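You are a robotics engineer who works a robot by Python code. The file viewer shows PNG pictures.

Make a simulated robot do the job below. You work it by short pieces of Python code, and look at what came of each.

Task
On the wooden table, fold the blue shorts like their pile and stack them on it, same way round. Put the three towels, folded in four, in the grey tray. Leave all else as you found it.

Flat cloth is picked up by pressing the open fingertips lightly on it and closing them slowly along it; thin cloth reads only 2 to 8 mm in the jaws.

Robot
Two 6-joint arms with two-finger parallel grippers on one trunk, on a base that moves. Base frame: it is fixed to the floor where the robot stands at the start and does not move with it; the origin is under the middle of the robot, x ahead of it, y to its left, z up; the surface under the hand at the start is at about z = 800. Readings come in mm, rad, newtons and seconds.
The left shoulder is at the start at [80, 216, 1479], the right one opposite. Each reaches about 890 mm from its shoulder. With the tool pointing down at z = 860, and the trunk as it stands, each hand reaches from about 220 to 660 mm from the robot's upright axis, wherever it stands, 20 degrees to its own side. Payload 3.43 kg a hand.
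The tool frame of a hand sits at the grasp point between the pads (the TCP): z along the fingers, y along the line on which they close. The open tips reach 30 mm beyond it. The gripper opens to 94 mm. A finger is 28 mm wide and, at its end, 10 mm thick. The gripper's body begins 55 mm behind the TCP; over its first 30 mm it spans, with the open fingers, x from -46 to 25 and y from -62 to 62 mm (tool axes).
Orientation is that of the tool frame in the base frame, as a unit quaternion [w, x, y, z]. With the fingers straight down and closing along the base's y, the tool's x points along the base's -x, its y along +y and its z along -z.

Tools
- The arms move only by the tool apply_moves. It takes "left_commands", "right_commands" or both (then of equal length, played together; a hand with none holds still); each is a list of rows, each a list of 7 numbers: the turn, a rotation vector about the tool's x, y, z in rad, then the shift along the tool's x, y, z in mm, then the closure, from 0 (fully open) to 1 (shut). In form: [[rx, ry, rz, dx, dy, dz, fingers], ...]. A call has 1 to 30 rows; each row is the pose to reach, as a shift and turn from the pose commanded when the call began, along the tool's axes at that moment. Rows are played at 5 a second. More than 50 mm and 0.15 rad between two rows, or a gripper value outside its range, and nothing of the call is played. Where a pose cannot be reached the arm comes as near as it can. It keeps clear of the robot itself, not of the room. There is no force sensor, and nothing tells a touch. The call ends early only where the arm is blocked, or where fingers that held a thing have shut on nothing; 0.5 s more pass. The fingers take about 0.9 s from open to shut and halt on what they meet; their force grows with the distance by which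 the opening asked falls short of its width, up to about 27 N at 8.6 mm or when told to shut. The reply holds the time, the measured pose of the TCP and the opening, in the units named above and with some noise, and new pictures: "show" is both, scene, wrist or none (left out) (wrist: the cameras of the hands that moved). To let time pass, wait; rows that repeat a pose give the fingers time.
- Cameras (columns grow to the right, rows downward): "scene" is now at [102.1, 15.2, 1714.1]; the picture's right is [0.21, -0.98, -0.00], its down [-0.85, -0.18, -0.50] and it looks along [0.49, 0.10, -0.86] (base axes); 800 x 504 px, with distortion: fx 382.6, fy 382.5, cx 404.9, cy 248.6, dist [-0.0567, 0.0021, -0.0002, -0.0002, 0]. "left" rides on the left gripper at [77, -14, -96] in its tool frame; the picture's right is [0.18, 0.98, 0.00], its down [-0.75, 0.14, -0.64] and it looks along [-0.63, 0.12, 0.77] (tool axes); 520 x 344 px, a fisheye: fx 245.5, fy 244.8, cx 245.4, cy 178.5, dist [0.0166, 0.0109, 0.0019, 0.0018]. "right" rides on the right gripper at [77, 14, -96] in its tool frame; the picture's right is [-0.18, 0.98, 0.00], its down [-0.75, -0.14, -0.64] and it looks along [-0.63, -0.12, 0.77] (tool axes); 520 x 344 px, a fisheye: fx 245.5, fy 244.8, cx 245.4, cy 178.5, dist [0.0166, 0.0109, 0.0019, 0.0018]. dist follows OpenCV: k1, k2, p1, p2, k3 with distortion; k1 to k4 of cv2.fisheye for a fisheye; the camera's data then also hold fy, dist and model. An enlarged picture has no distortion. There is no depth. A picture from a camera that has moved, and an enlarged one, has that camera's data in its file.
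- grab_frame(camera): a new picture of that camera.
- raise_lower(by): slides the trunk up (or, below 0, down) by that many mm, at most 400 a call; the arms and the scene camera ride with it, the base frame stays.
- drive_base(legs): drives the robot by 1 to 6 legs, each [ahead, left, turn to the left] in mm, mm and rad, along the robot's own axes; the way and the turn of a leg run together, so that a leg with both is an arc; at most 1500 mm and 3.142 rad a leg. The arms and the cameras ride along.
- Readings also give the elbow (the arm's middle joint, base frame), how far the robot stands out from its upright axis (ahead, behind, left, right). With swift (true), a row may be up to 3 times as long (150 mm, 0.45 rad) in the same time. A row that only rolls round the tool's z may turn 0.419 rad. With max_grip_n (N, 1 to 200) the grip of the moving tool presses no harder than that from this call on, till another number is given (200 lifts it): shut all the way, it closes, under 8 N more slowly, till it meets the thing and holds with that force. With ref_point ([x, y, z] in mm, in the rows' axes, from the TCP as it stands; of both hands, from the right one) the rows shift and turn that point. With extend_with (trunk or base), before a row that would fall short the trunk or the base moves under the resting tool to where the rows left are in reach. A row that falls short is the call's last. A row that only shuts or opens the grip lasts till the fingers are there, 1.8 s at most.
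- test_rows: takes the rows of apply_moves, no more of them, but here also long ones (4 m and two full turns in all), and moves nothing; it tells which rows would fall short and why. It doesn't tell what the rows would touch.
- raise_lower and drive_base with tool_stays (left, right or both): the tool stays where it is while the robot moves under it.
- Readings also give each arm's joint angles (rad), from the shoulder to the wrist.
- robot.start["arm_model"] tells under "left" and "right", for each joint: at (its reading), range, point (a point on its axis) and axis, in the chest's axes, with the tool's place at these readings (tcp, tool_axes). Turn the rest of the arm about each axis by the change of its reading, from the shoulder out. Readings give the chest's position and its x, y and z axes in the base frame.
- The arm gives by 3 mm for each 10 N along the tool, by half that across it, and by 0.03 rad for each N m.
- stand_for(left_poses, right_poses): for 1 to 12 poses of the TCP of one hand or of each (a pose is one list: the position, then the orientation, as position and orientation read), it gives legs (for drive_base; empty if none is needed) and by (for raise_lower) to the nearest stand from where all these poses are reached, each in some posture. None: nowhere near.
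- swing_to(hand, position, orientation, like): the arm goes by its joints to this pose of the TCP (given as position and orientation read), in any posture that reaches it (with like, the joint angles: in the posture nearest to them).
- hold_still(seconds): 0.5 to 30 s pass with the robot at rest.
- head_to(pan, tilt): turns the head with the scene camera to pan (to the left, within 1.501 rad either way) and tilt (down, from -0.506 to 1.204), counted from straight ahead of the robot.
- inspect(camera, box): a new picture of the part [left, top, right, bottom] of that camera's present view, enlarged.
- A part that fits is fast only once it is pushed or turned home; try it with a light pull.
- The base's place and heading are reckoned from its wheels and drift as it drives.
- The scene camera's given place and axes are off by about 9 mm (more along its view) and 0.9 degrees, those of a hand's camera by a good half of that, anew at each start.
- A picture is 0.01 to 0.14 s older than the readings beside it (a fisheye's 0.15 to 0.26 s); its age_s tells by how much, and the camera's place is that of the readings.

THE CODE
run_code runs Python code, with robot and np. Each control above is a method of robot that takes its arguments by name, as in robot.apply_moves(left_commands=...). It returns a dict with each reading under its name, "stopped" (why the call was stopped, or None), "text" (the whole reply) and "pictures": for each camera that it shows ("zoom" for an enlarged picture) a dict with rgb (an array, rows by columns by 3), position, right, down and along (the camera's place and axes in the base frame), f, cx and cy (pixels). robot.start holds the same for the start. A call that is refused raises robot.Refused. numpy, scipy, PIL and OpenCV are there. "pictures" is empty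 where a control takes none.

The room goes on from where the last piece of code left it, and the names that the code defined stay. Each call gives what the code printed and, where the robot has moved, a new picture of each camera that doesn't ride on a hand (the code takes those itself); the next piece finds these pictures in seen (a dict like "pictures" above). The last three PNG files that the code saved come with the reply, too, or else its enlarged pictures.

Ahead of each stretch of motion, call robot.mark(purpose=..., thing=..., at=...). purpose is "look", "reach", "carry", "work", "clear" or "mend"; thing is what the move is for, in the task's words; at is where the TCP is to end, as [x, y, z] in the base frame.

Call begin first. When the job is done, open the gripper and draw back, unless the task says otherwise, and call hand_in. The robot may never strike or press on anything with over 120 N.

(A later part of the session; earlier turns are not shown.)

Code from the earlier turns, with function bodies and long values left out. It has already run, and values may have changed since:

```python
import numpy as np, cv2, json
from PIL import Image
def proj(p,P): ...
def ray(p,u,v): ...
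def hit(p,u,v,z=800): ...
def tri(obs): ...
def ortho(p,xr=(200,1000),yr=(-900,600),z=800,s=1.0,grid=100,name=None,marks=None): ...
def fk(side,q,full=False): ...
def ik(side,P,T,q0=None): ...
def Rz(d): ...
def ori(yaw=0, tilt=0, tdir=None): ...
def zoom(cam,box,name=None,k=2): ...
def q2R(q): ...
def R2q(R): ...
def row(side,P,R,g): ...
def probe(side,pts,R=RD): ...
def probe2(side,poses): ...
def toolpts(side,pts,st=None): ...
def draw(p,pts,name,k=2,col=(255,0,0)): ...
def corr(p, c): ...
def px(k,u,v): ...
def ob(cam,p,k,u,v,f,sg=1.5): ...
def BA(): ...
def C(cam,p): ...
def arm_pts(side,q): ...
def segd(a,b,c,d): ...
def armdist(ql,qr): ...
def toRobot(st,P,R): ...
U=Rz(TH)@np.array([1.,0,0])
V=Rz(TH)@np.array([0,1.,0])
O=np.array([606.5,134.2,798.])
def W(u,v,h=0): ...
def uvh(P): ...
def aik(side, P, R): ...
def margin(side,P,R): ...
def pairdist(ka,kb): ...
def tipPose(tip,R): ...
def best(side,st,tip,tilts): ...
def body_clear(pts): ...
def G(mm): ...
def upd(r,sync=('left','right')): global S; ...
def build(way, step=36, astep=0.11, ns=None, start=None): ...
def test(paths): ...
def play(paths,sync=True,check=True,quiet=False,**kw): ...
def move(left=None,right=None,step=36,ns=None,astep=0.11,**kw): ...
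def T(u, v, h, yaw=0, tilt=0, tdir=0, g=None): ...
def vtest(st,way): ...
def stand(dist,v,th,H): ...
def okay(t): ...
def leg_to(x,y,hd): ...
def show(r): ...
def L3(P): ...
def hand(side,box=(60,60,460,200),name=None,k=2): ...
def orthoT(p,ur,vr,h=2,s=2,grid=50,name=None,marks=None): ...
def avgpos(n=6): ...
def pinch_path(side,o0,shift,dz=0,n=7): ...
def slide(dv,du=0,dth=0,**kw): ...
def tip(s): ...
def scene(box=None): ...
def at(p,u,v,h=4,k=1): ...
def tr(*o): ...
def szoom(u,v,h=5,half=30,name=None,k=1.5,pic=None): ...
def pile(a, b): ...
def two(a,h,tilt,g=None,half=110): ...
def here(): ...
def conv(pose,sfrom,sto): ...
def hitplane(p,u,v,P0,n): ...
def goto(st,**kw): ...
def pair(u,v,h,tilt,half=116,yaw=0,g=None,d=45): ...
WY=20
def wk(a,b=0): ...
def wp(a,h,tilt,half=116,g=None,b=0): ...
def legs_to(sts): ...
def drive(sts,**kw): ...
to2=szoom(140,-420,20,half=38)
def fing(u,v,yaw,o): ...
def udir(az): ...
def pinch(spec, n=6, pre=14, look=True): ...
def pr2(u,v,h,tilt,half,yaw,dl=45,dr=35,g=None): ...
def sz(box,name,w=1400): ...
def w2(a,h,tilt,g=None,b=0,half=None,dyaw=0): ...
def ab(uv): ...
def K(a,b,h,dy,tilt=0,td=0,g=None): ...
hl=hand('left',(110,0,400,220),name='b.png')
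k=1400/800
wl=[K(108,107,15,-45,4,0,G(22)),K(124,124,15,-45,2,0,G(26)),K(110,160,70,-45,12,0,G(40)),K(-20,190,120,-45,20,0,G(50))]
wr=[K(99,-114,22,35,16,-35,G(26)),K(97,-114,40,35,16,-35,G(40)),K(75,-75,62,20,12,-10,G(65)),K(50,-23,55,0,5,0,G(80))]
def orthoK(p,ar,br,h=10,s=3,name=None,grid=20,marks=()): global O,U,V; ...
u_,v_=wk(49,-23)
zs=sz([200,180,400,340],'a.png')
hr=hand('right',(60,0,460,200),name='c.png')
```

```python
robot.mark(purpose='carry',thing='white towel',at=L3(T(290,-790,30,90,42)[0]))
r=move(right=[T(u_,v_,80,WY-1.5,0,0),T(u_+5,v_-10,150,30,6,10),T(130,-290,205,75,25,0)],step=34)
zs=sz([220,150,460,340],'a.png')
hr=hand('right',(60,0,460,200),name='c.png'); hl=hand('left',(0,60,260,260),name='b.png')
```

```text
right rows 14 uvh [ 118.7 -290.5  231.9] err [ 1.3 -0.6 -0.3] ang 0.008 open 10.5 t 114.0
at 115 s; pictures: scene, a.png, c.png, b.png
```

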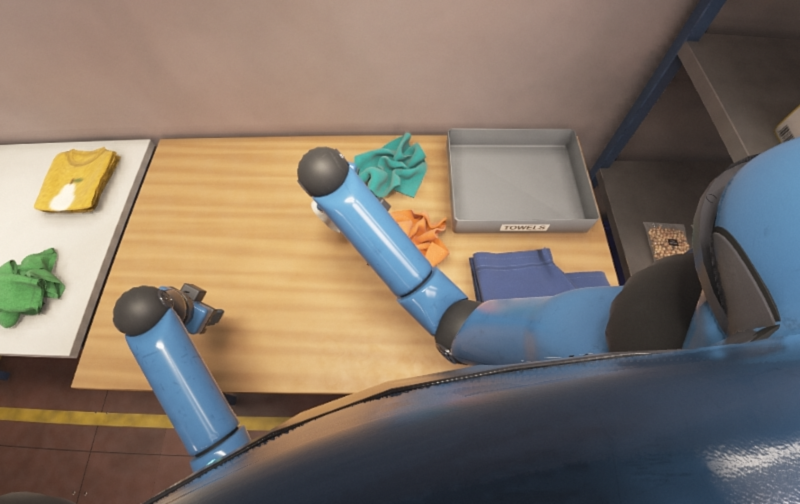

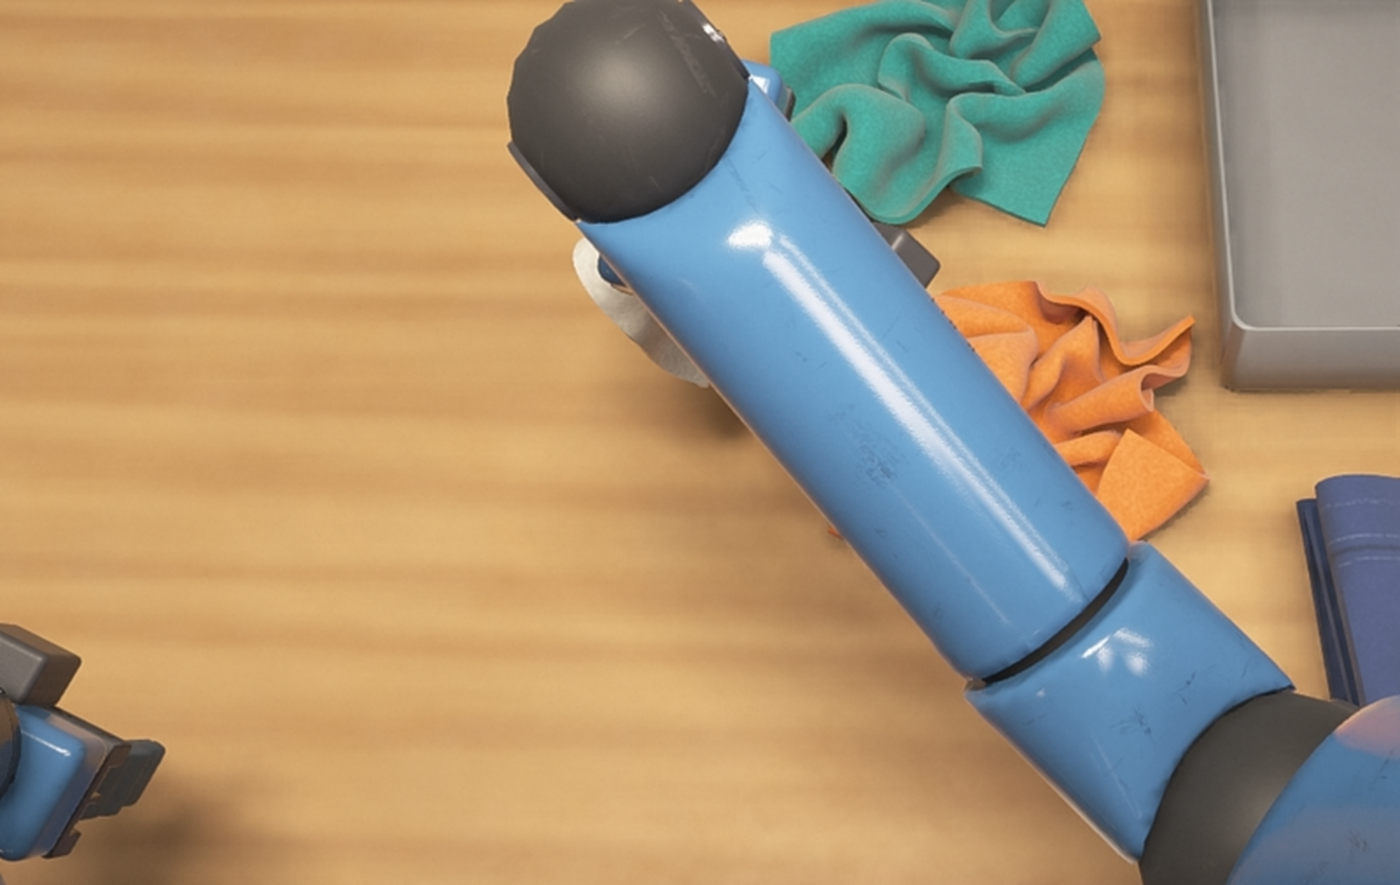

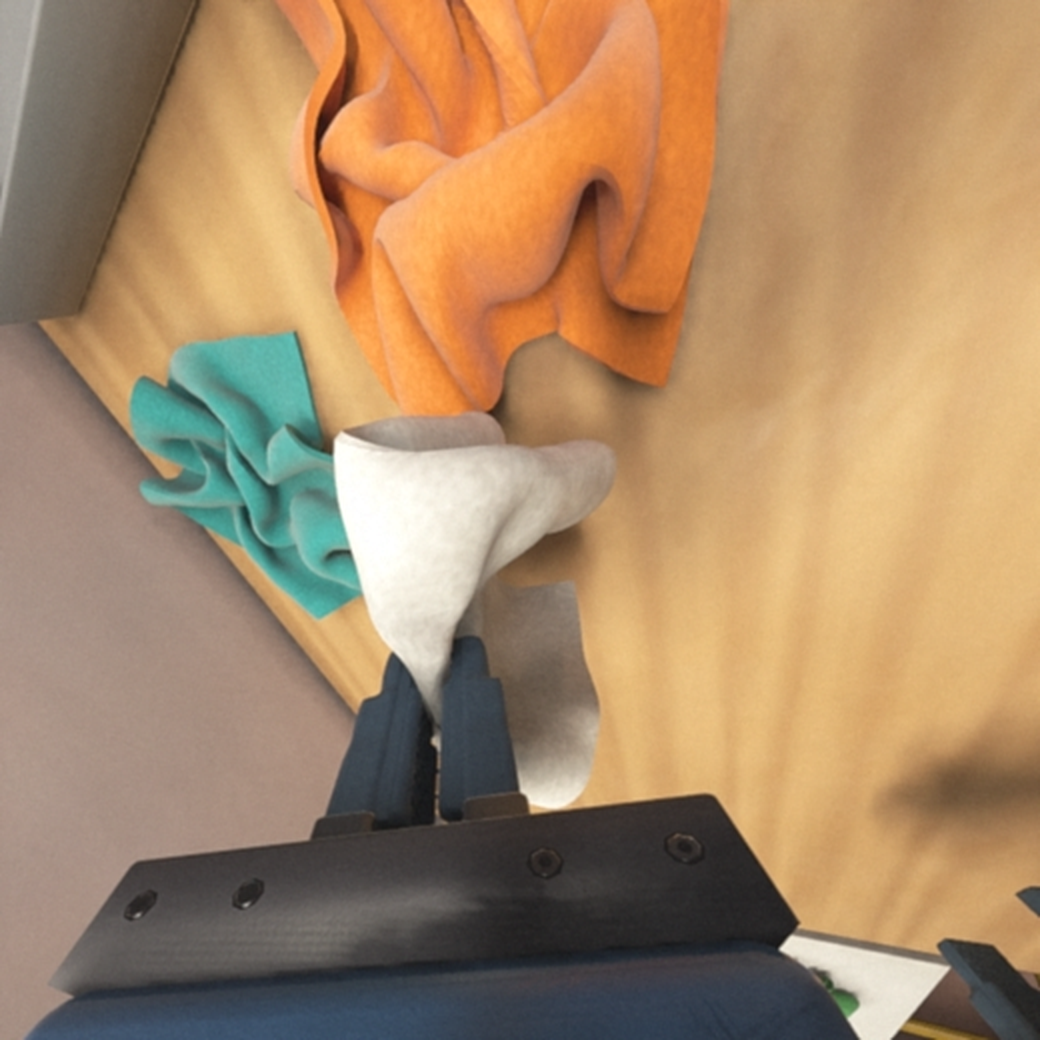

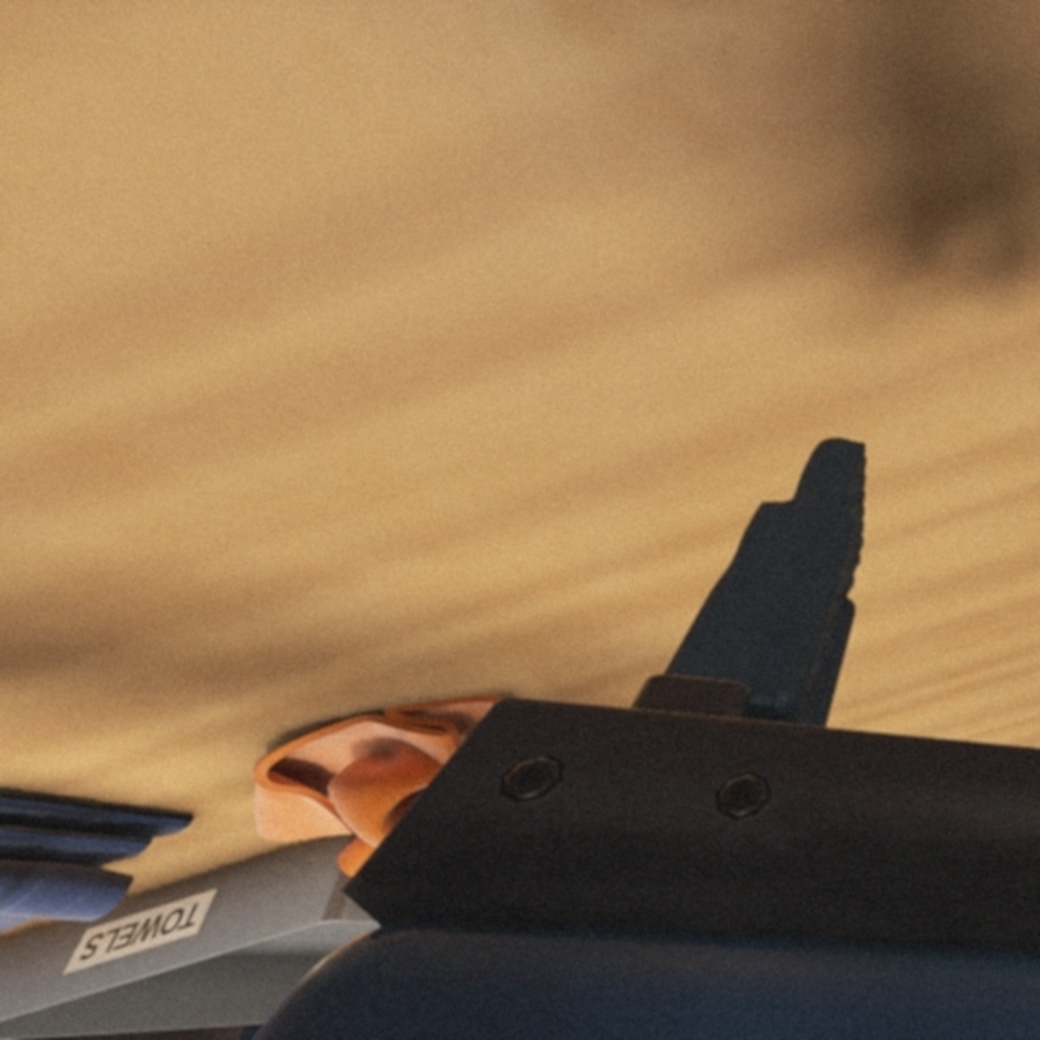

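```python
VS=-628
robot.mark(purpose='carry',thing='white towel',at=L3(T(298,VS,30,90,40)[0]))
wr=[T(290,-480,222,90,36),T(405,VS+8,212,90,40),T(428,VS,158,90,40),T(398,VS,118,90,40),T(340,VS,70,90,40),T(298,VS,30,90,40)]
r=move(right=wr,step=30)
zs=sz([430,115,620,245],'a.png')
hr=hand('right',(60,0,460,200),name='c.png')
```

```text
right rows 24 uvh [ 276.9 -628.8   52.7] err [-1.9 -0.6 -0.3] ang 0.002 open 10.3 t 120.5
at 121 s; pictures: scene, a.png, c.png
```

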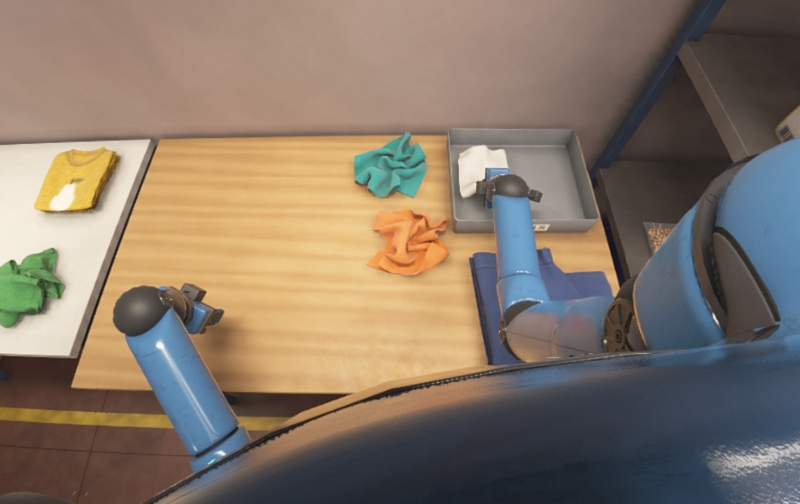

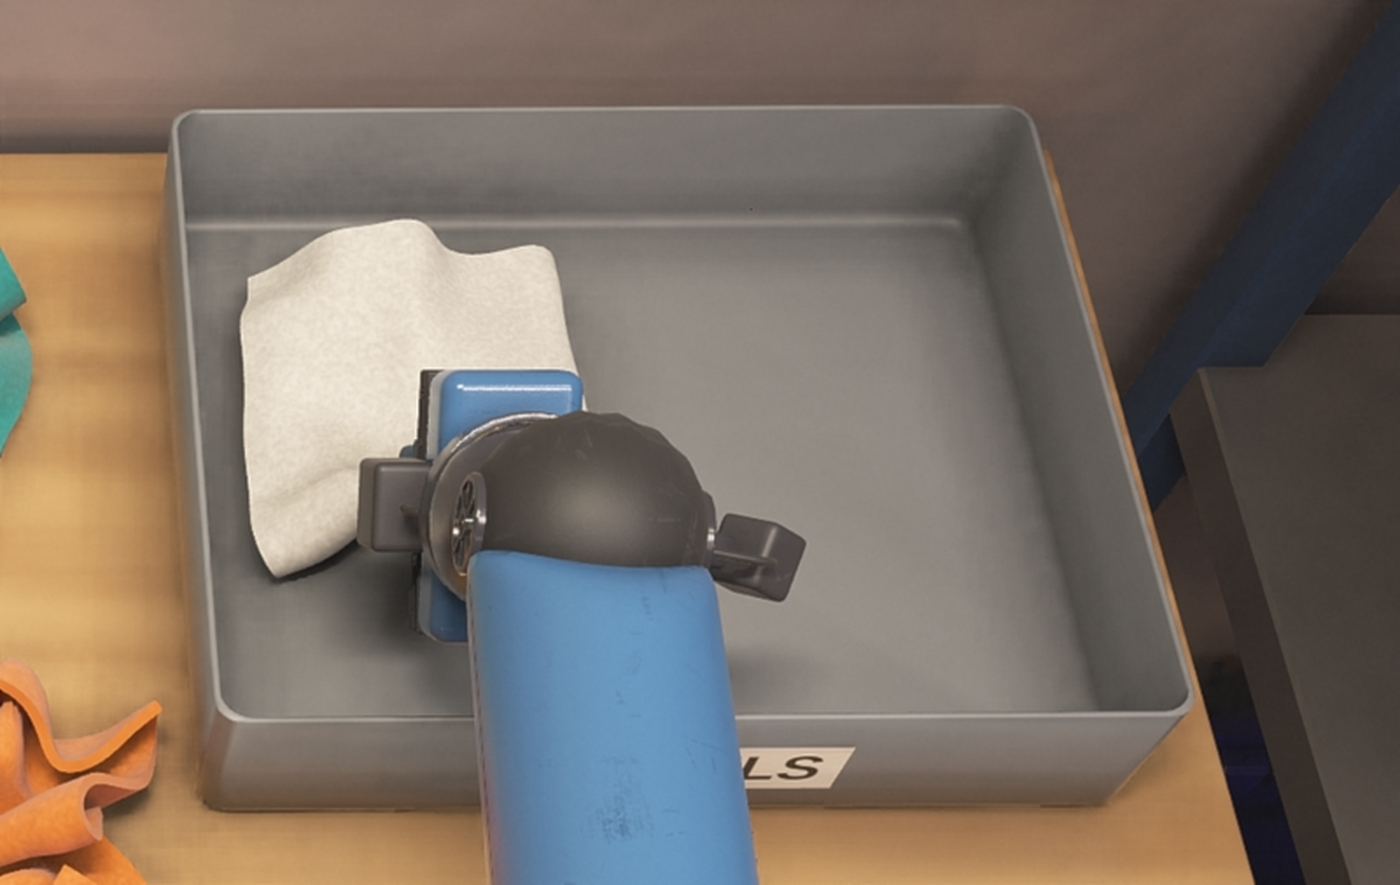

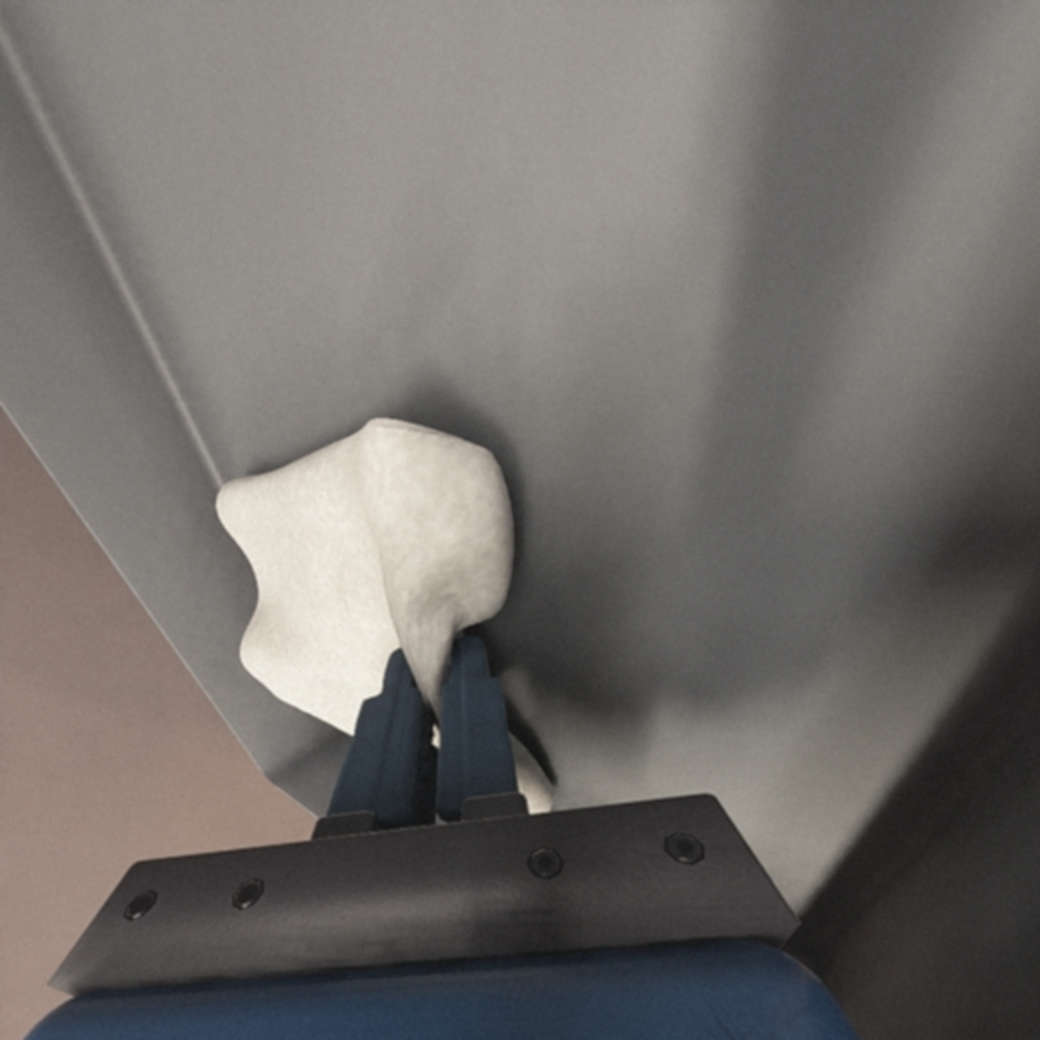

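```python
zs=sz([445,135,535,205],'a.png')
hr=hand('right',(150,60,300,200),name='c.png')
orthoT(zs,(220,470),(-740,-520),h=20,s=4,grid=20,name='b.png')
```

```text
at 121 s; pictures: a.png, c.png, b.png
```

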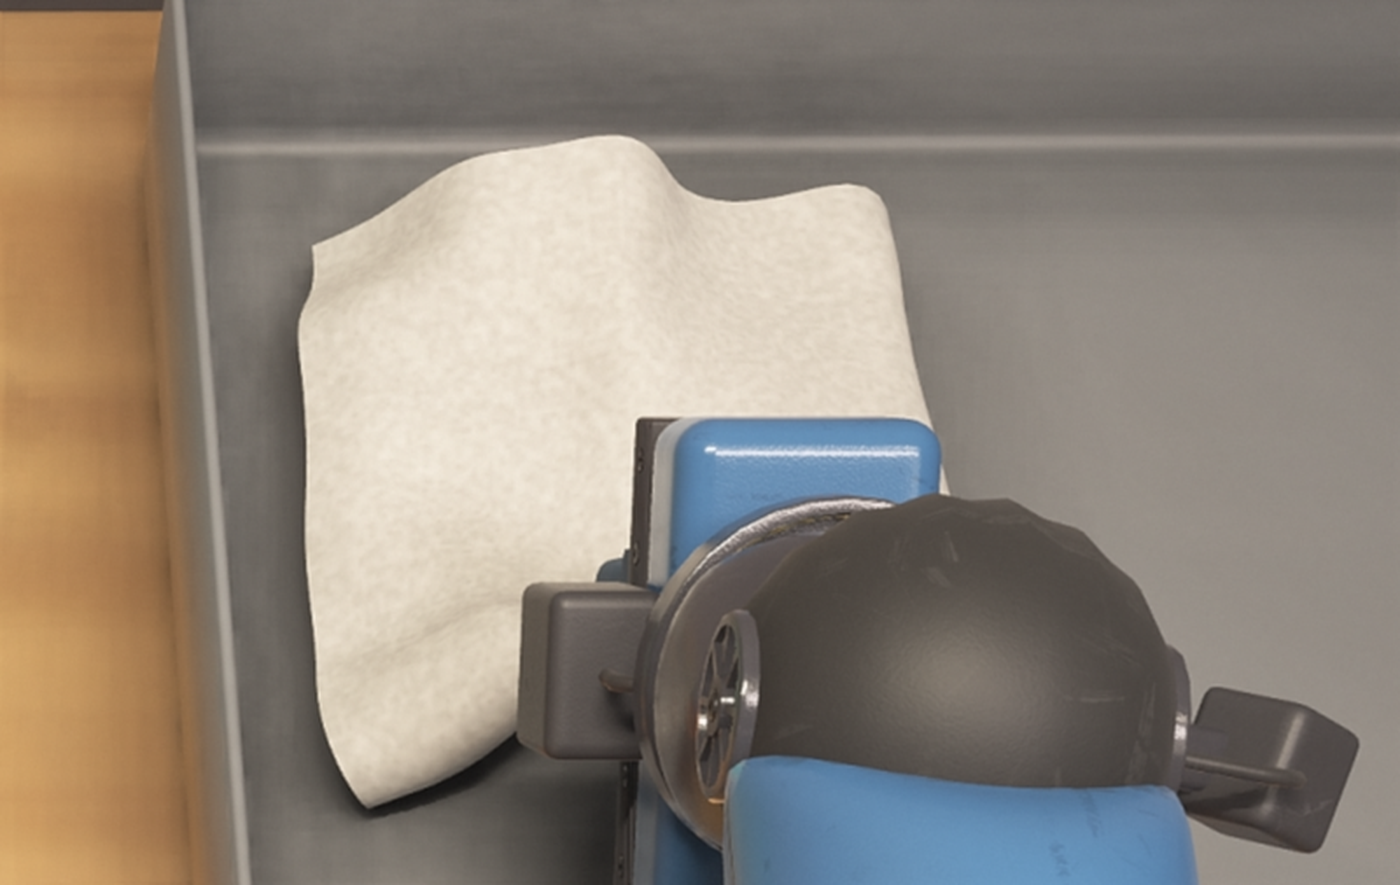

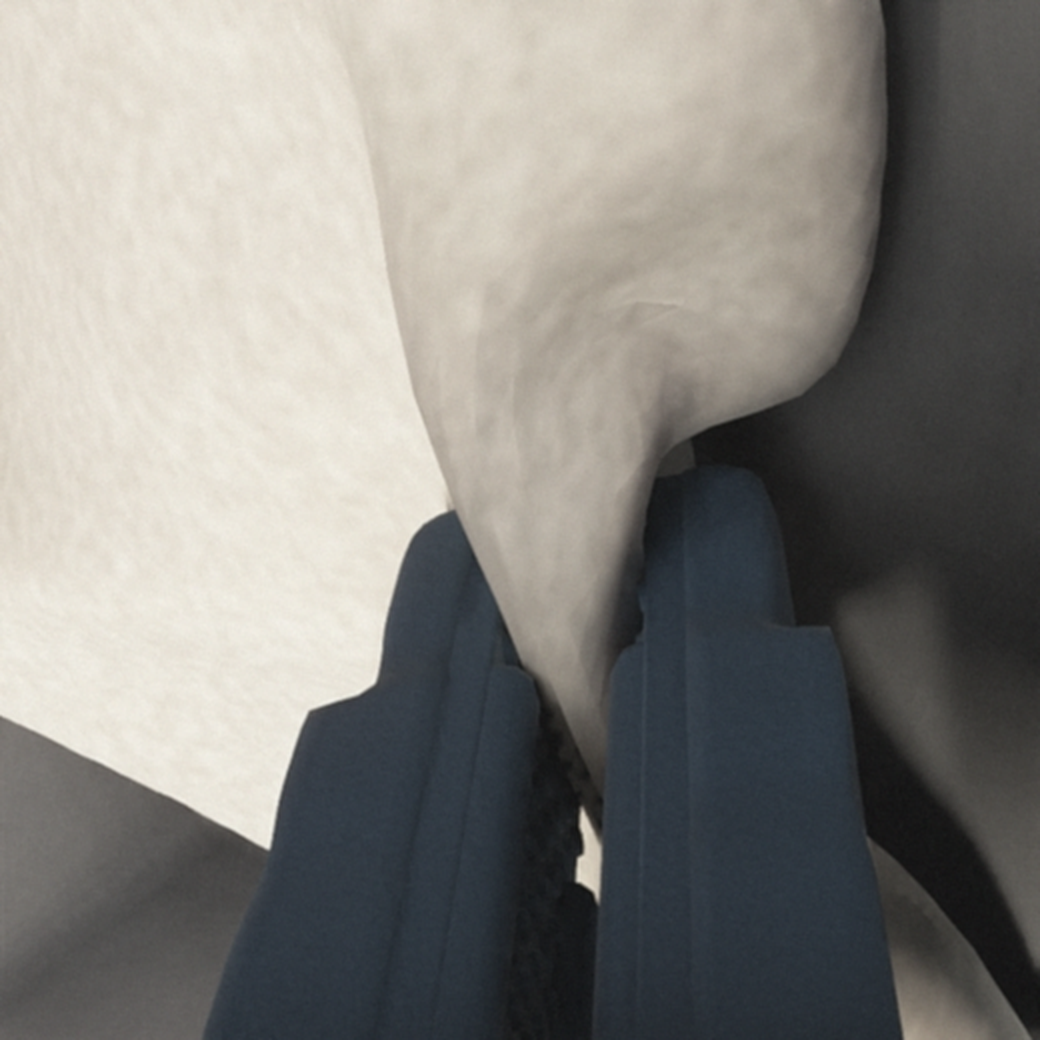

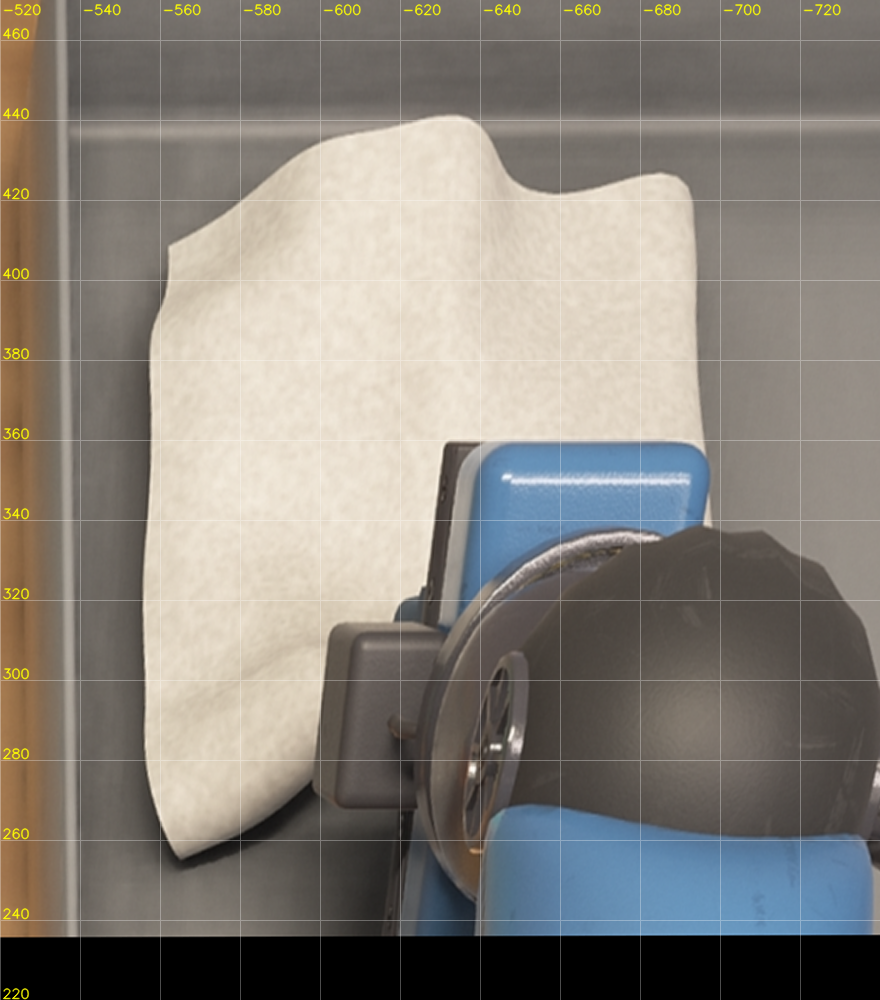

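```python
robot.mark(purpose='clear',thing='white towel',at=L3(T(240,VS,110,90,30)[0]))
r=move(right=[T(292,VS,33,90,36,0,G(36)),T(262,VS,62,90,32,0,G(44)),T(235,VS,112,90,30,0,G(50))],step=24,ns=[3,0,0])
zs=sz([445,135,535,205],'a.png')
hr=hand('right',(100,20,340,200),name='c.png')
orthoT(zs,(220,470),(-740,-520),h=20,s=4,grid=20,name='b.png')
```

```text
right rows 8 uvh [ 221.  -627.9  137.5] err [ 1.   0.  -0.5] ang 0.004 open 51.0 t 122.9
at 123 s; pictures: scene, a.png, c.png, b.png
```

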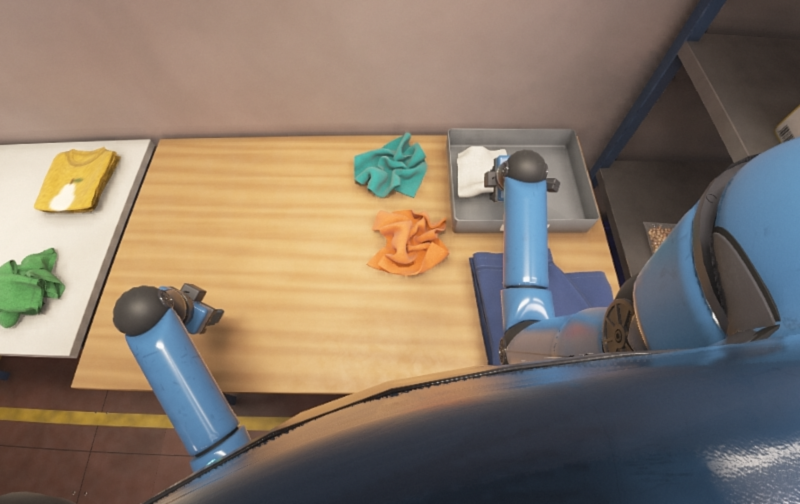

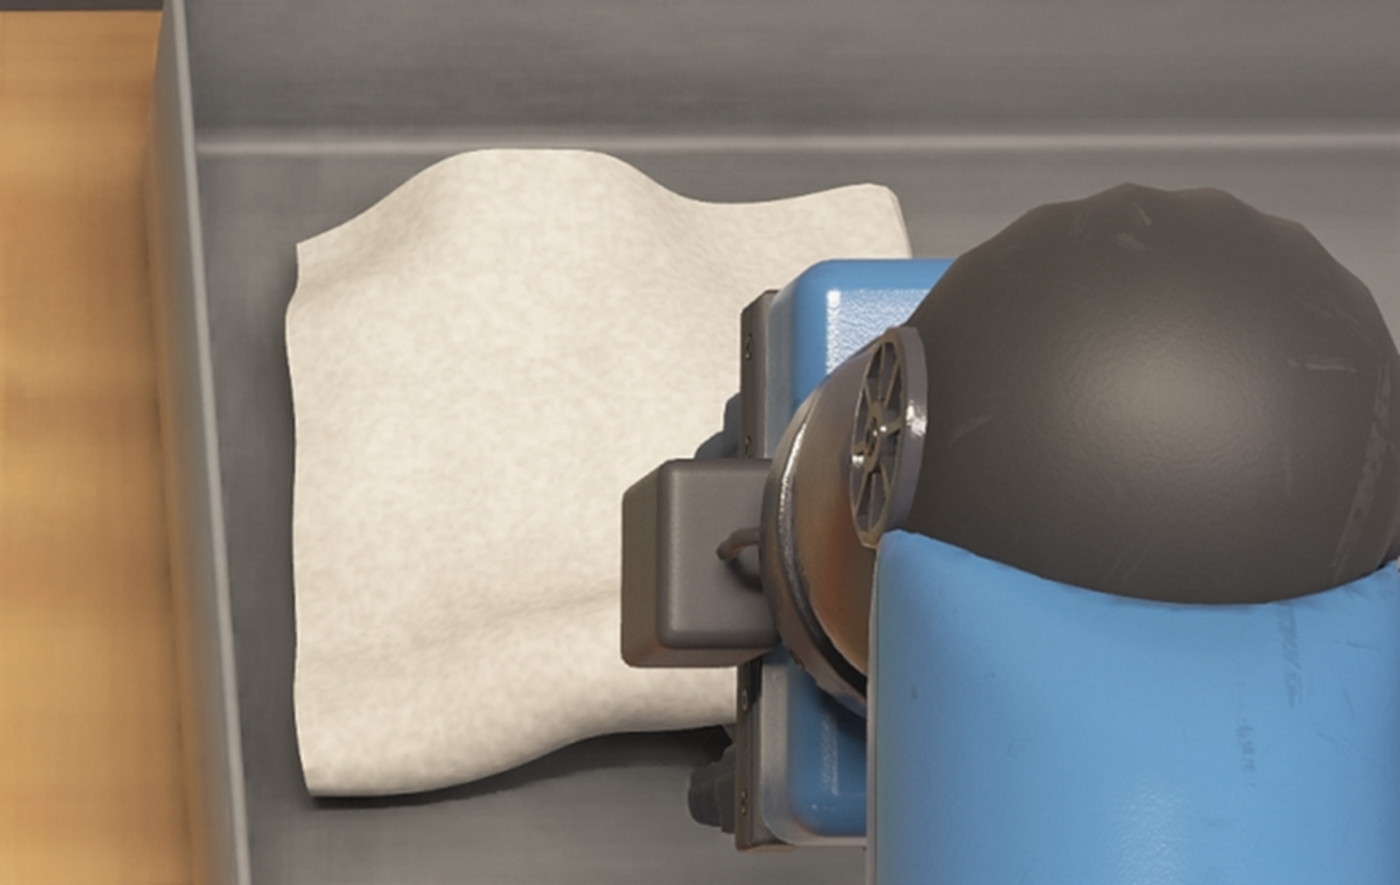

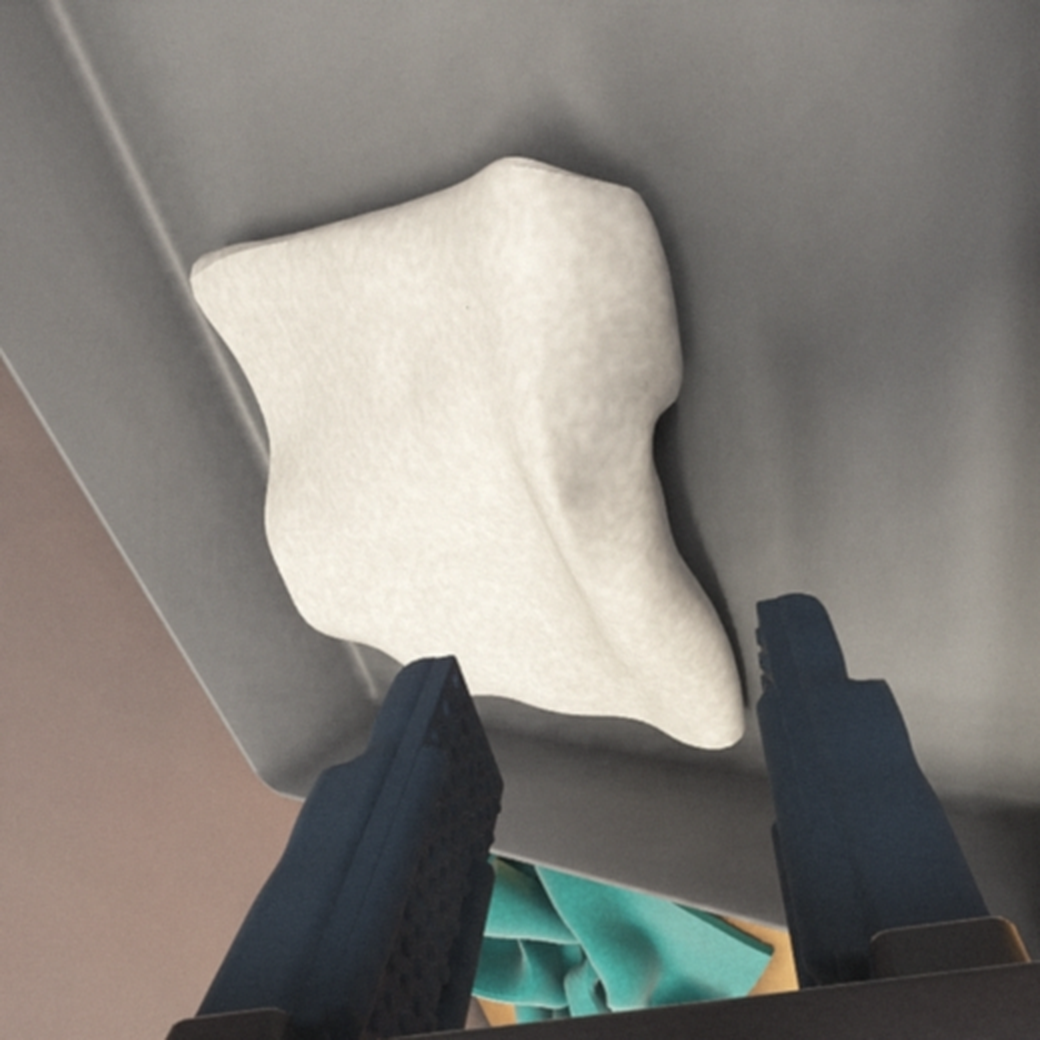

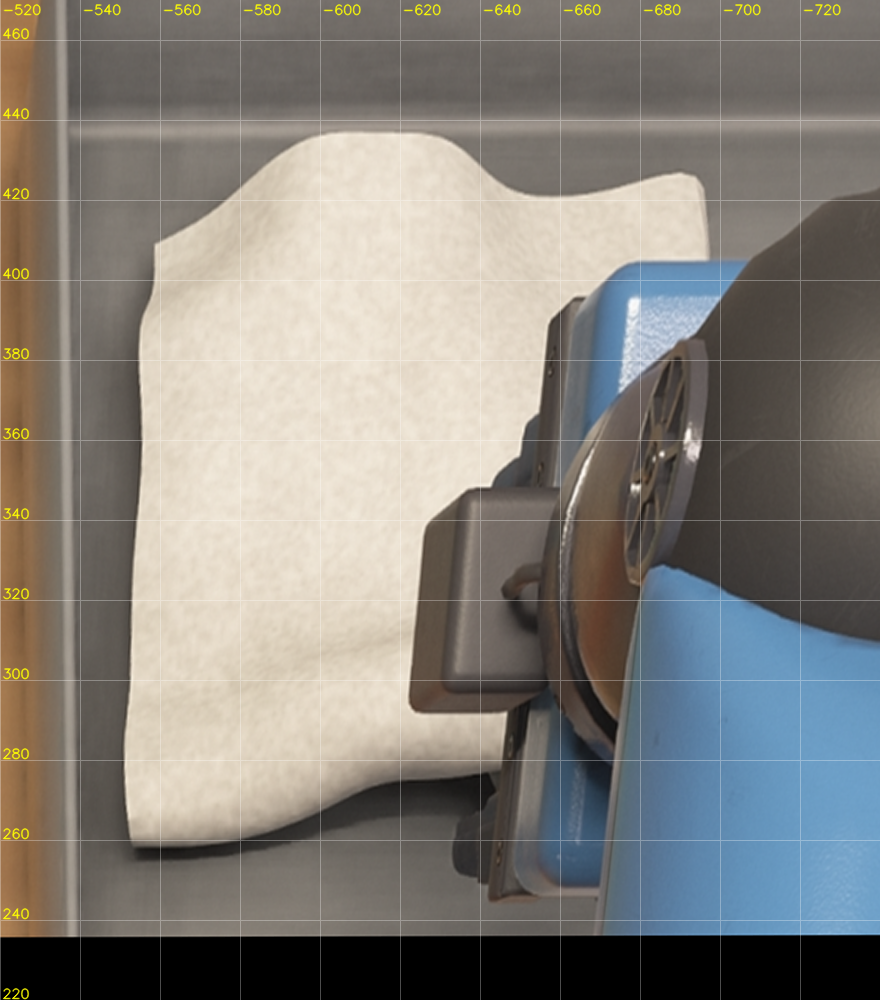

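```python
from scipy.ndimage import uniform_filter, gaussian_filter
def hmap(pa_,pb_,ur,vr,hs=np.arange(0,70,1.5),s=1.5,win=17,name=None):
    sc=[]
    for h in hs:
        I=[cv2.cvtColor(orthoT(p_,ur,vr,h=h,s=s,grid=0),cv2.COLOR_RGB2GRAY).astype(np.float32) for p_ in (pa_,pb_)]
        I=[gaussian_filter(i,1.0)-gaussian_filter(i,5) for i in I]
        I=[np.clip(i,-3,3) for i in I]
        n=gaussian_filter(I[0]*I[1],win/2)/np.sqrt(gaussian_filter(I[0]**2,win/2)*gaussian_filter(I[1]**2,win/2)+1e-4)
        sc.append(n)
    sc=np.array(sc); Hh=hs[sc.argmax(0)]; cf=sc.max(0)
    im=cv2.applyColorMap(np.clip(Hh/hs[-1]*255,0,255).astype(np.uint8),cv2.COLORMAP_TURBO)[...,::-1].copy(); im[cf<0.3]//=4
    im=cv2.resize(im,None,fx=3,fy=3,interpolation=cv2.INTER_NEAREST)
    for i in range(15,Hh.shape[0],int(20*s)):
        for j in range(15,Hh.shape[1],int(20*s)):
            if cf[i,j]>0.3: cv2.putText(im,'%d'%Hh[i,j],(j*3-10,i*3+5),0,0.55,(255,255,255),2,cv2.LINE_AA)
    if name: Image.fromarray(im).save(name)
    return Hh,cf
hr=hand('right',(130,20,310,170))
Hh,cf=hmap(hr,zs,(230,460),(-730,-530),name='a.png')
orthoT(hr,(230,460),(-730,-530),h=22,s=4.5,grid=20,name='b.png')
print('far right',tr((hr,1,*proj(hr,W(425,-692,20))),(zs,1.75,890,186)))
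```

```text
far right (array([ 421.1, -692.7,   24. ]), array([1.2, 1.2]))
at 123 s; pictures: a.png, b.png
```

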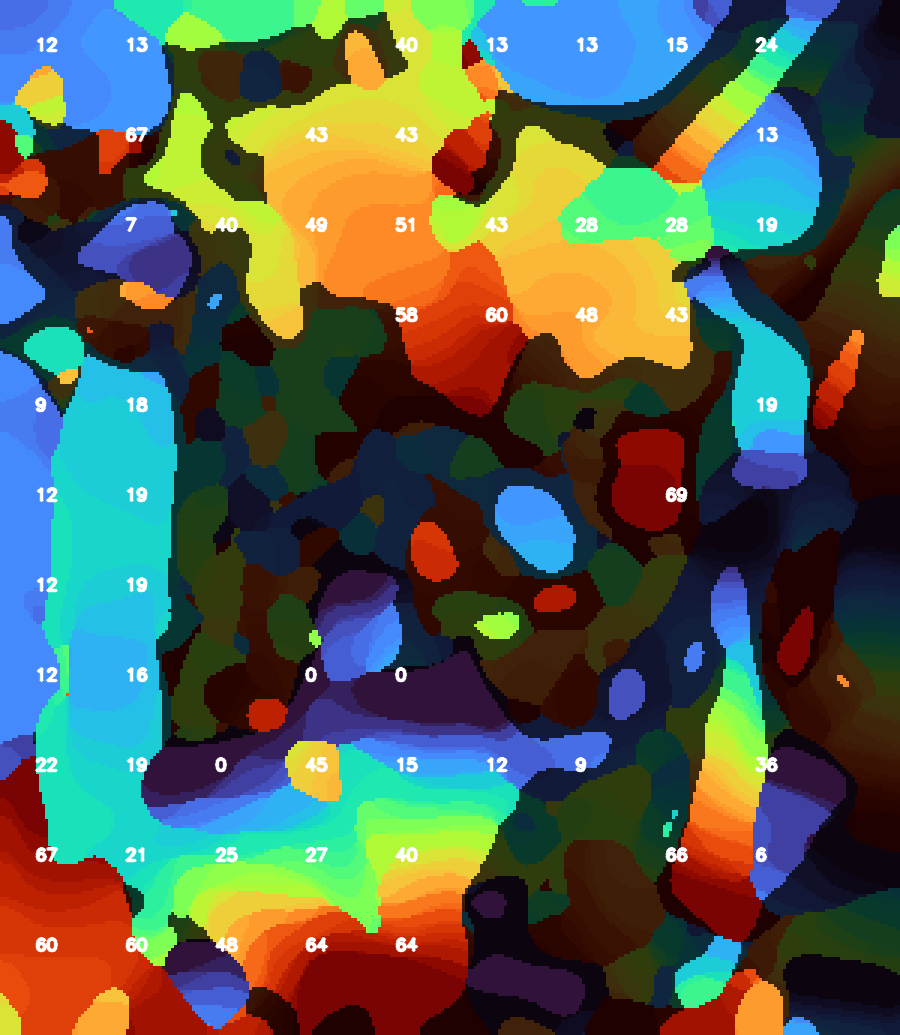

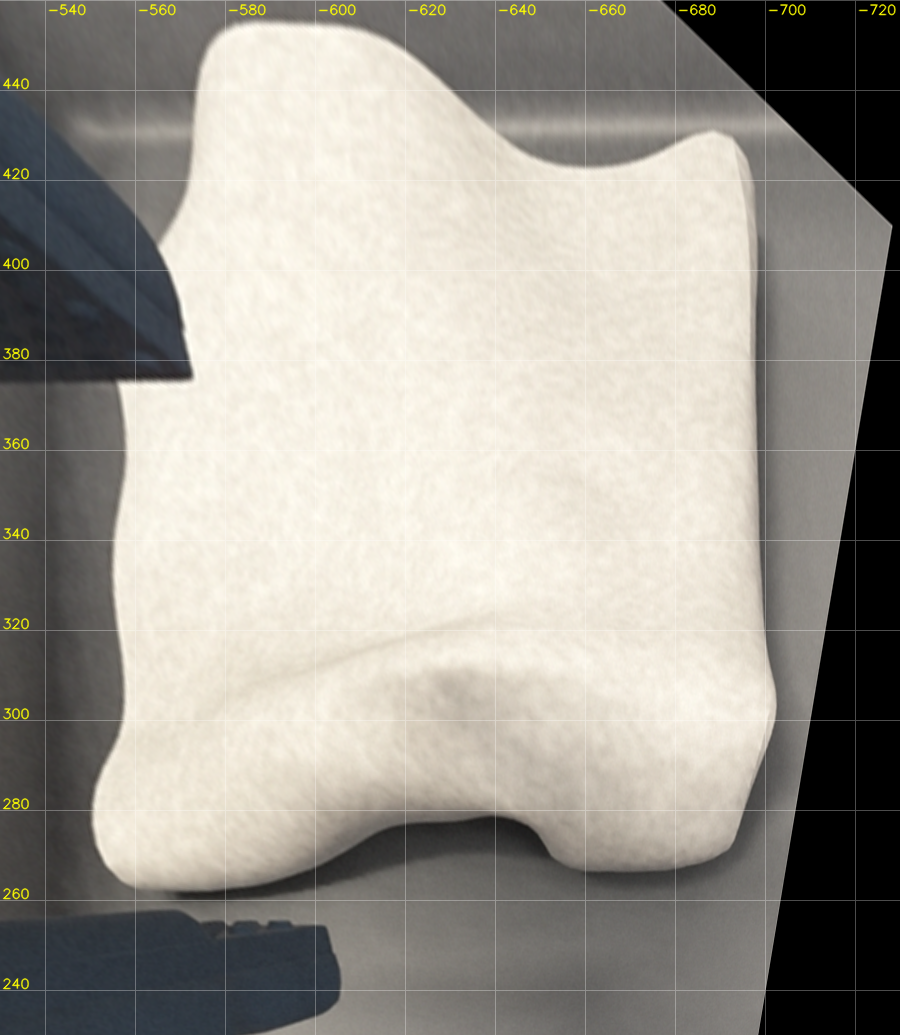

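```python
robot.mark(purpose='look',thing='white towel',at=L3(T(400,-735,40,100,42,28)[0]))
r=move(right=[T(330,-715,95,98,38,18,G(70)),T(400,-735,42,105,44,28,G(90))],step=32)
hr=hand('right',(100,20,420,240),name='c.png')
zs=sz([445,135,535,205],'a.png')
print(uvh(hr['position']))
```

```text
Traceback (most recent call last):
  File "code72", line 3, in <module>
    r=move(right=[T(330,-715,95,98,38,18,G(70)),T(400,-735,42,105,44,28,G(90))],step=32)
  File "code20", line 62, in move
    return play(build(way,step=step,ns=ns,astep=astep),**kw)
  File "code20", line 47, in play
    if not okay(t): raise Exception(t)
                    ^^^^^^^^^^^^^^^^^^
Exception: right hand would fall short: row 8 (row 8: the arm is stretched; short by 12.0 mm and 0.017 rad; the last pose is in reach with the trunk moved by -150.0 mm; with extend_with the robot looks for a place from which the rows are in reach)
at 123 s; pictures: scene
```

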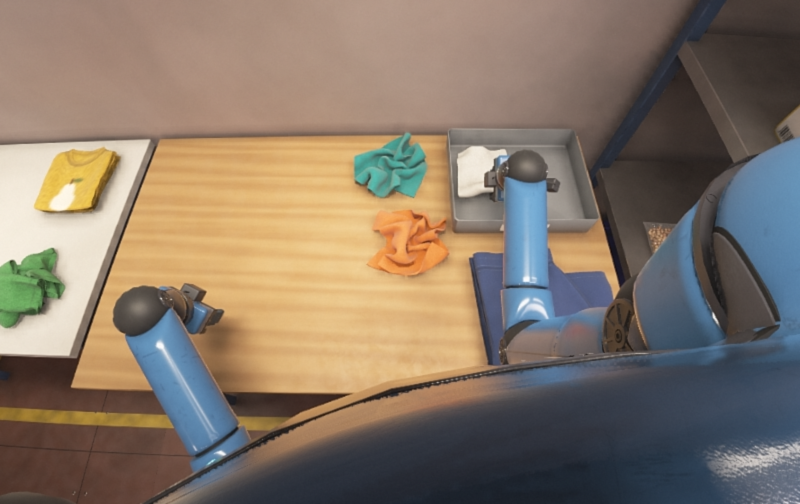

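```python
robot.mark(purpose='look',thing='white towel',at=L3(T(385,-730,55,105,44,25)[0]))
r=move(right=[T(320,-710,98,98,38,15,G(70)),T(385,-730,55,105,44,25,G(90))],step=32)
hr=hand('right',(100,20,420,240),name='c.png')
zs=sz([445,135,535,205],'a.png')
print(uvh(hr['position']))
```

```text
right rows 7 uvh [ 365.4 -739.1   77.1] err [-0.8 -0.2  0.5] ang 0.003 open 90.1 t 124.9
[ 316.28692524 -837.67005464  121.10841158]
at 125 s; pictures: scene, c.png, a.png
```

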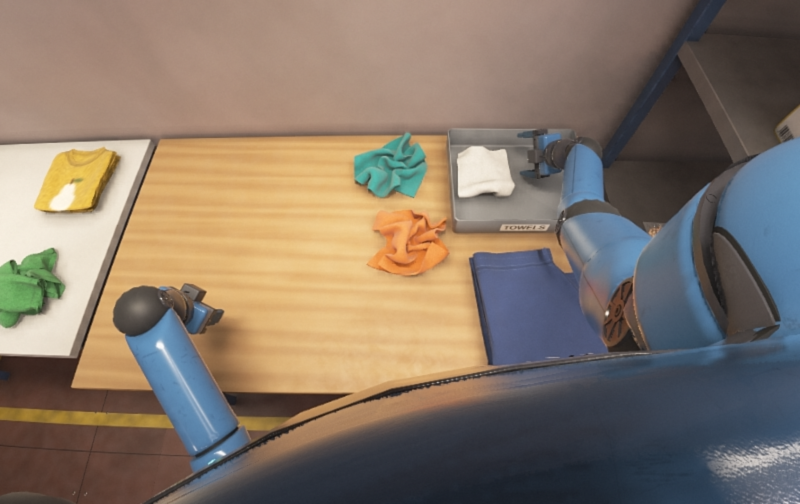

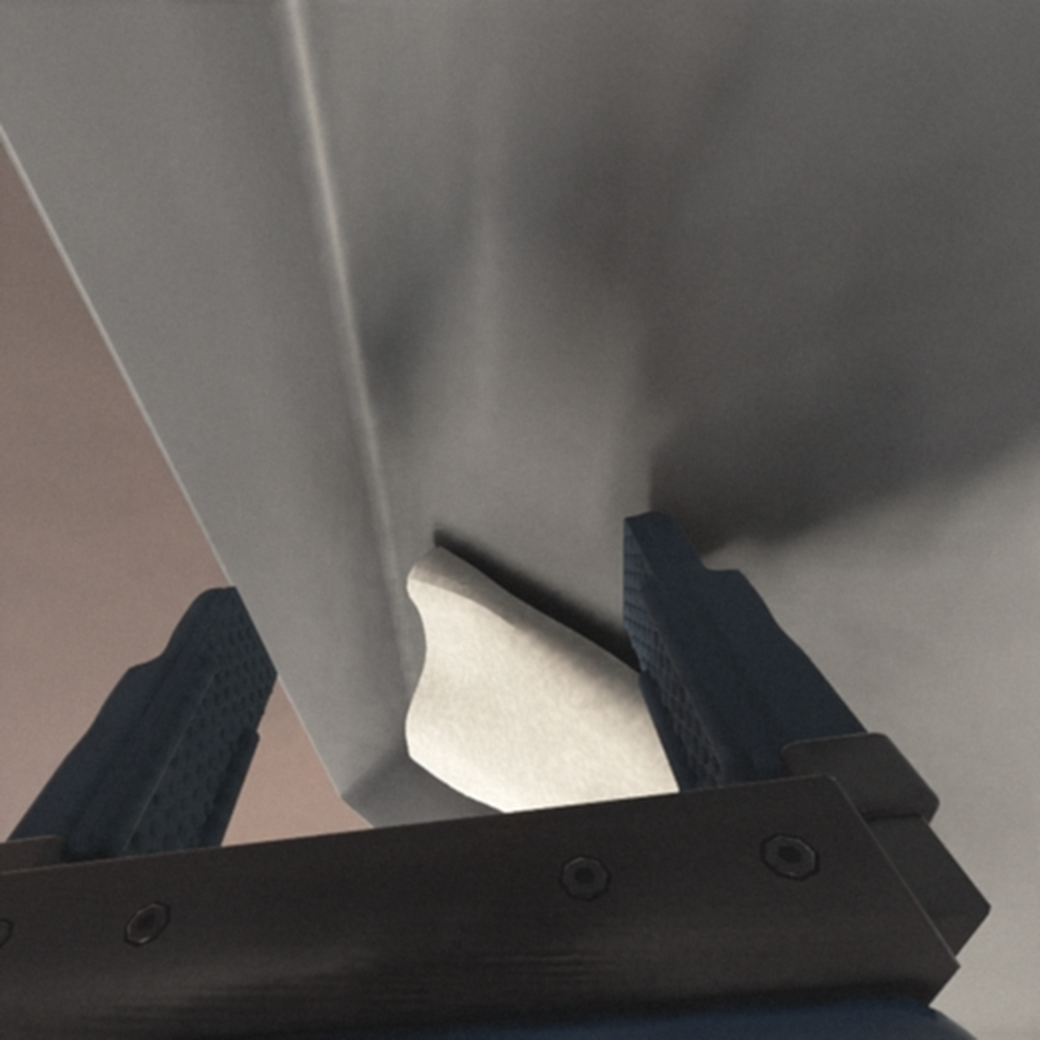

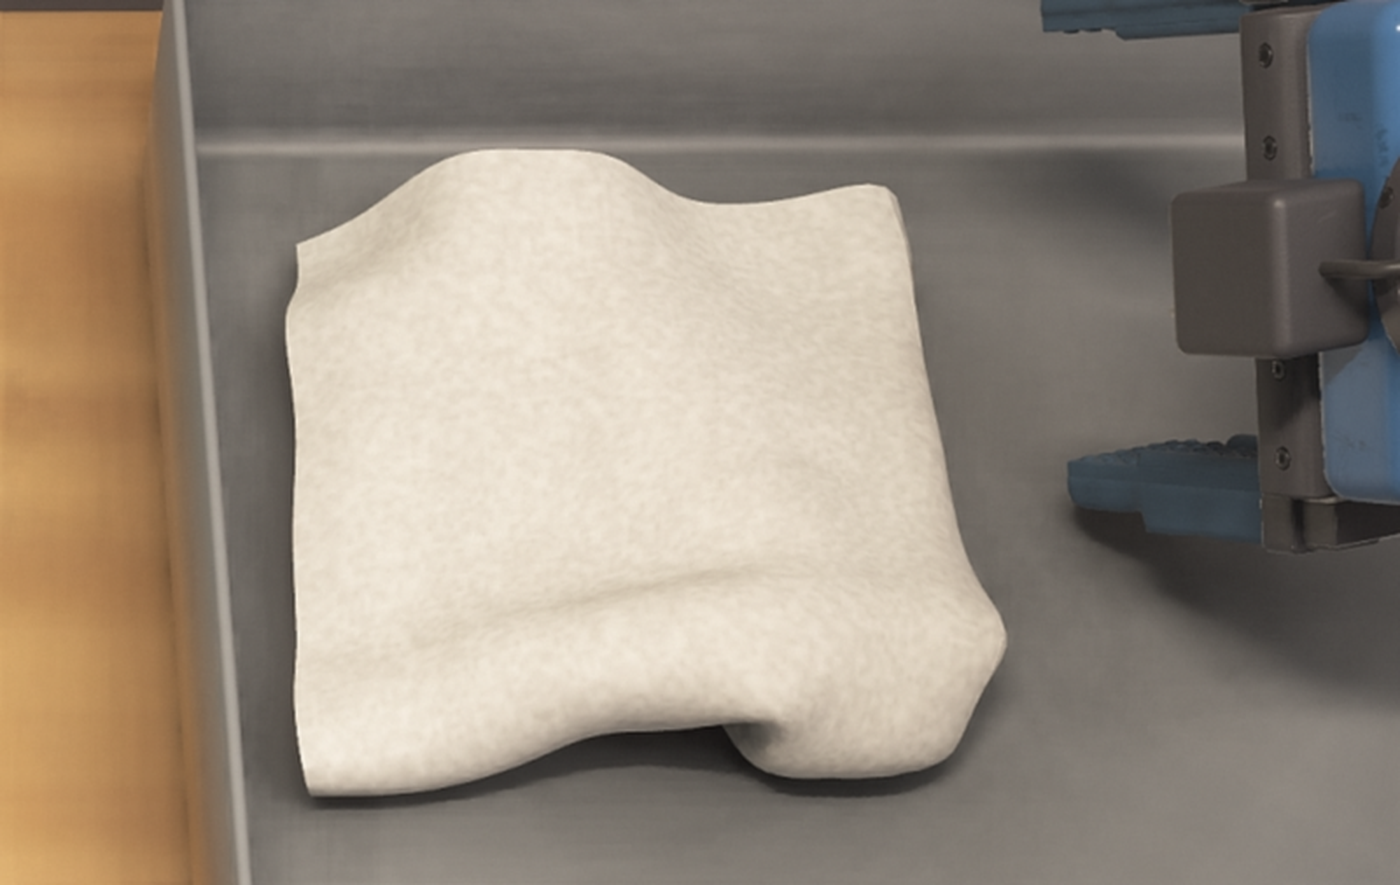

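```python
to3=szoom(145,-420,20,half=40,name='a.png',k=2)
Image.fromarray(to2['rgb']).resize((1600,1012),Image.LANCZOS).save('b.png')
hl=hand('left',(0,130,130,240),name='c.png')
```

```text
at 125 s; pictures: a.png, b.png, c.png
```

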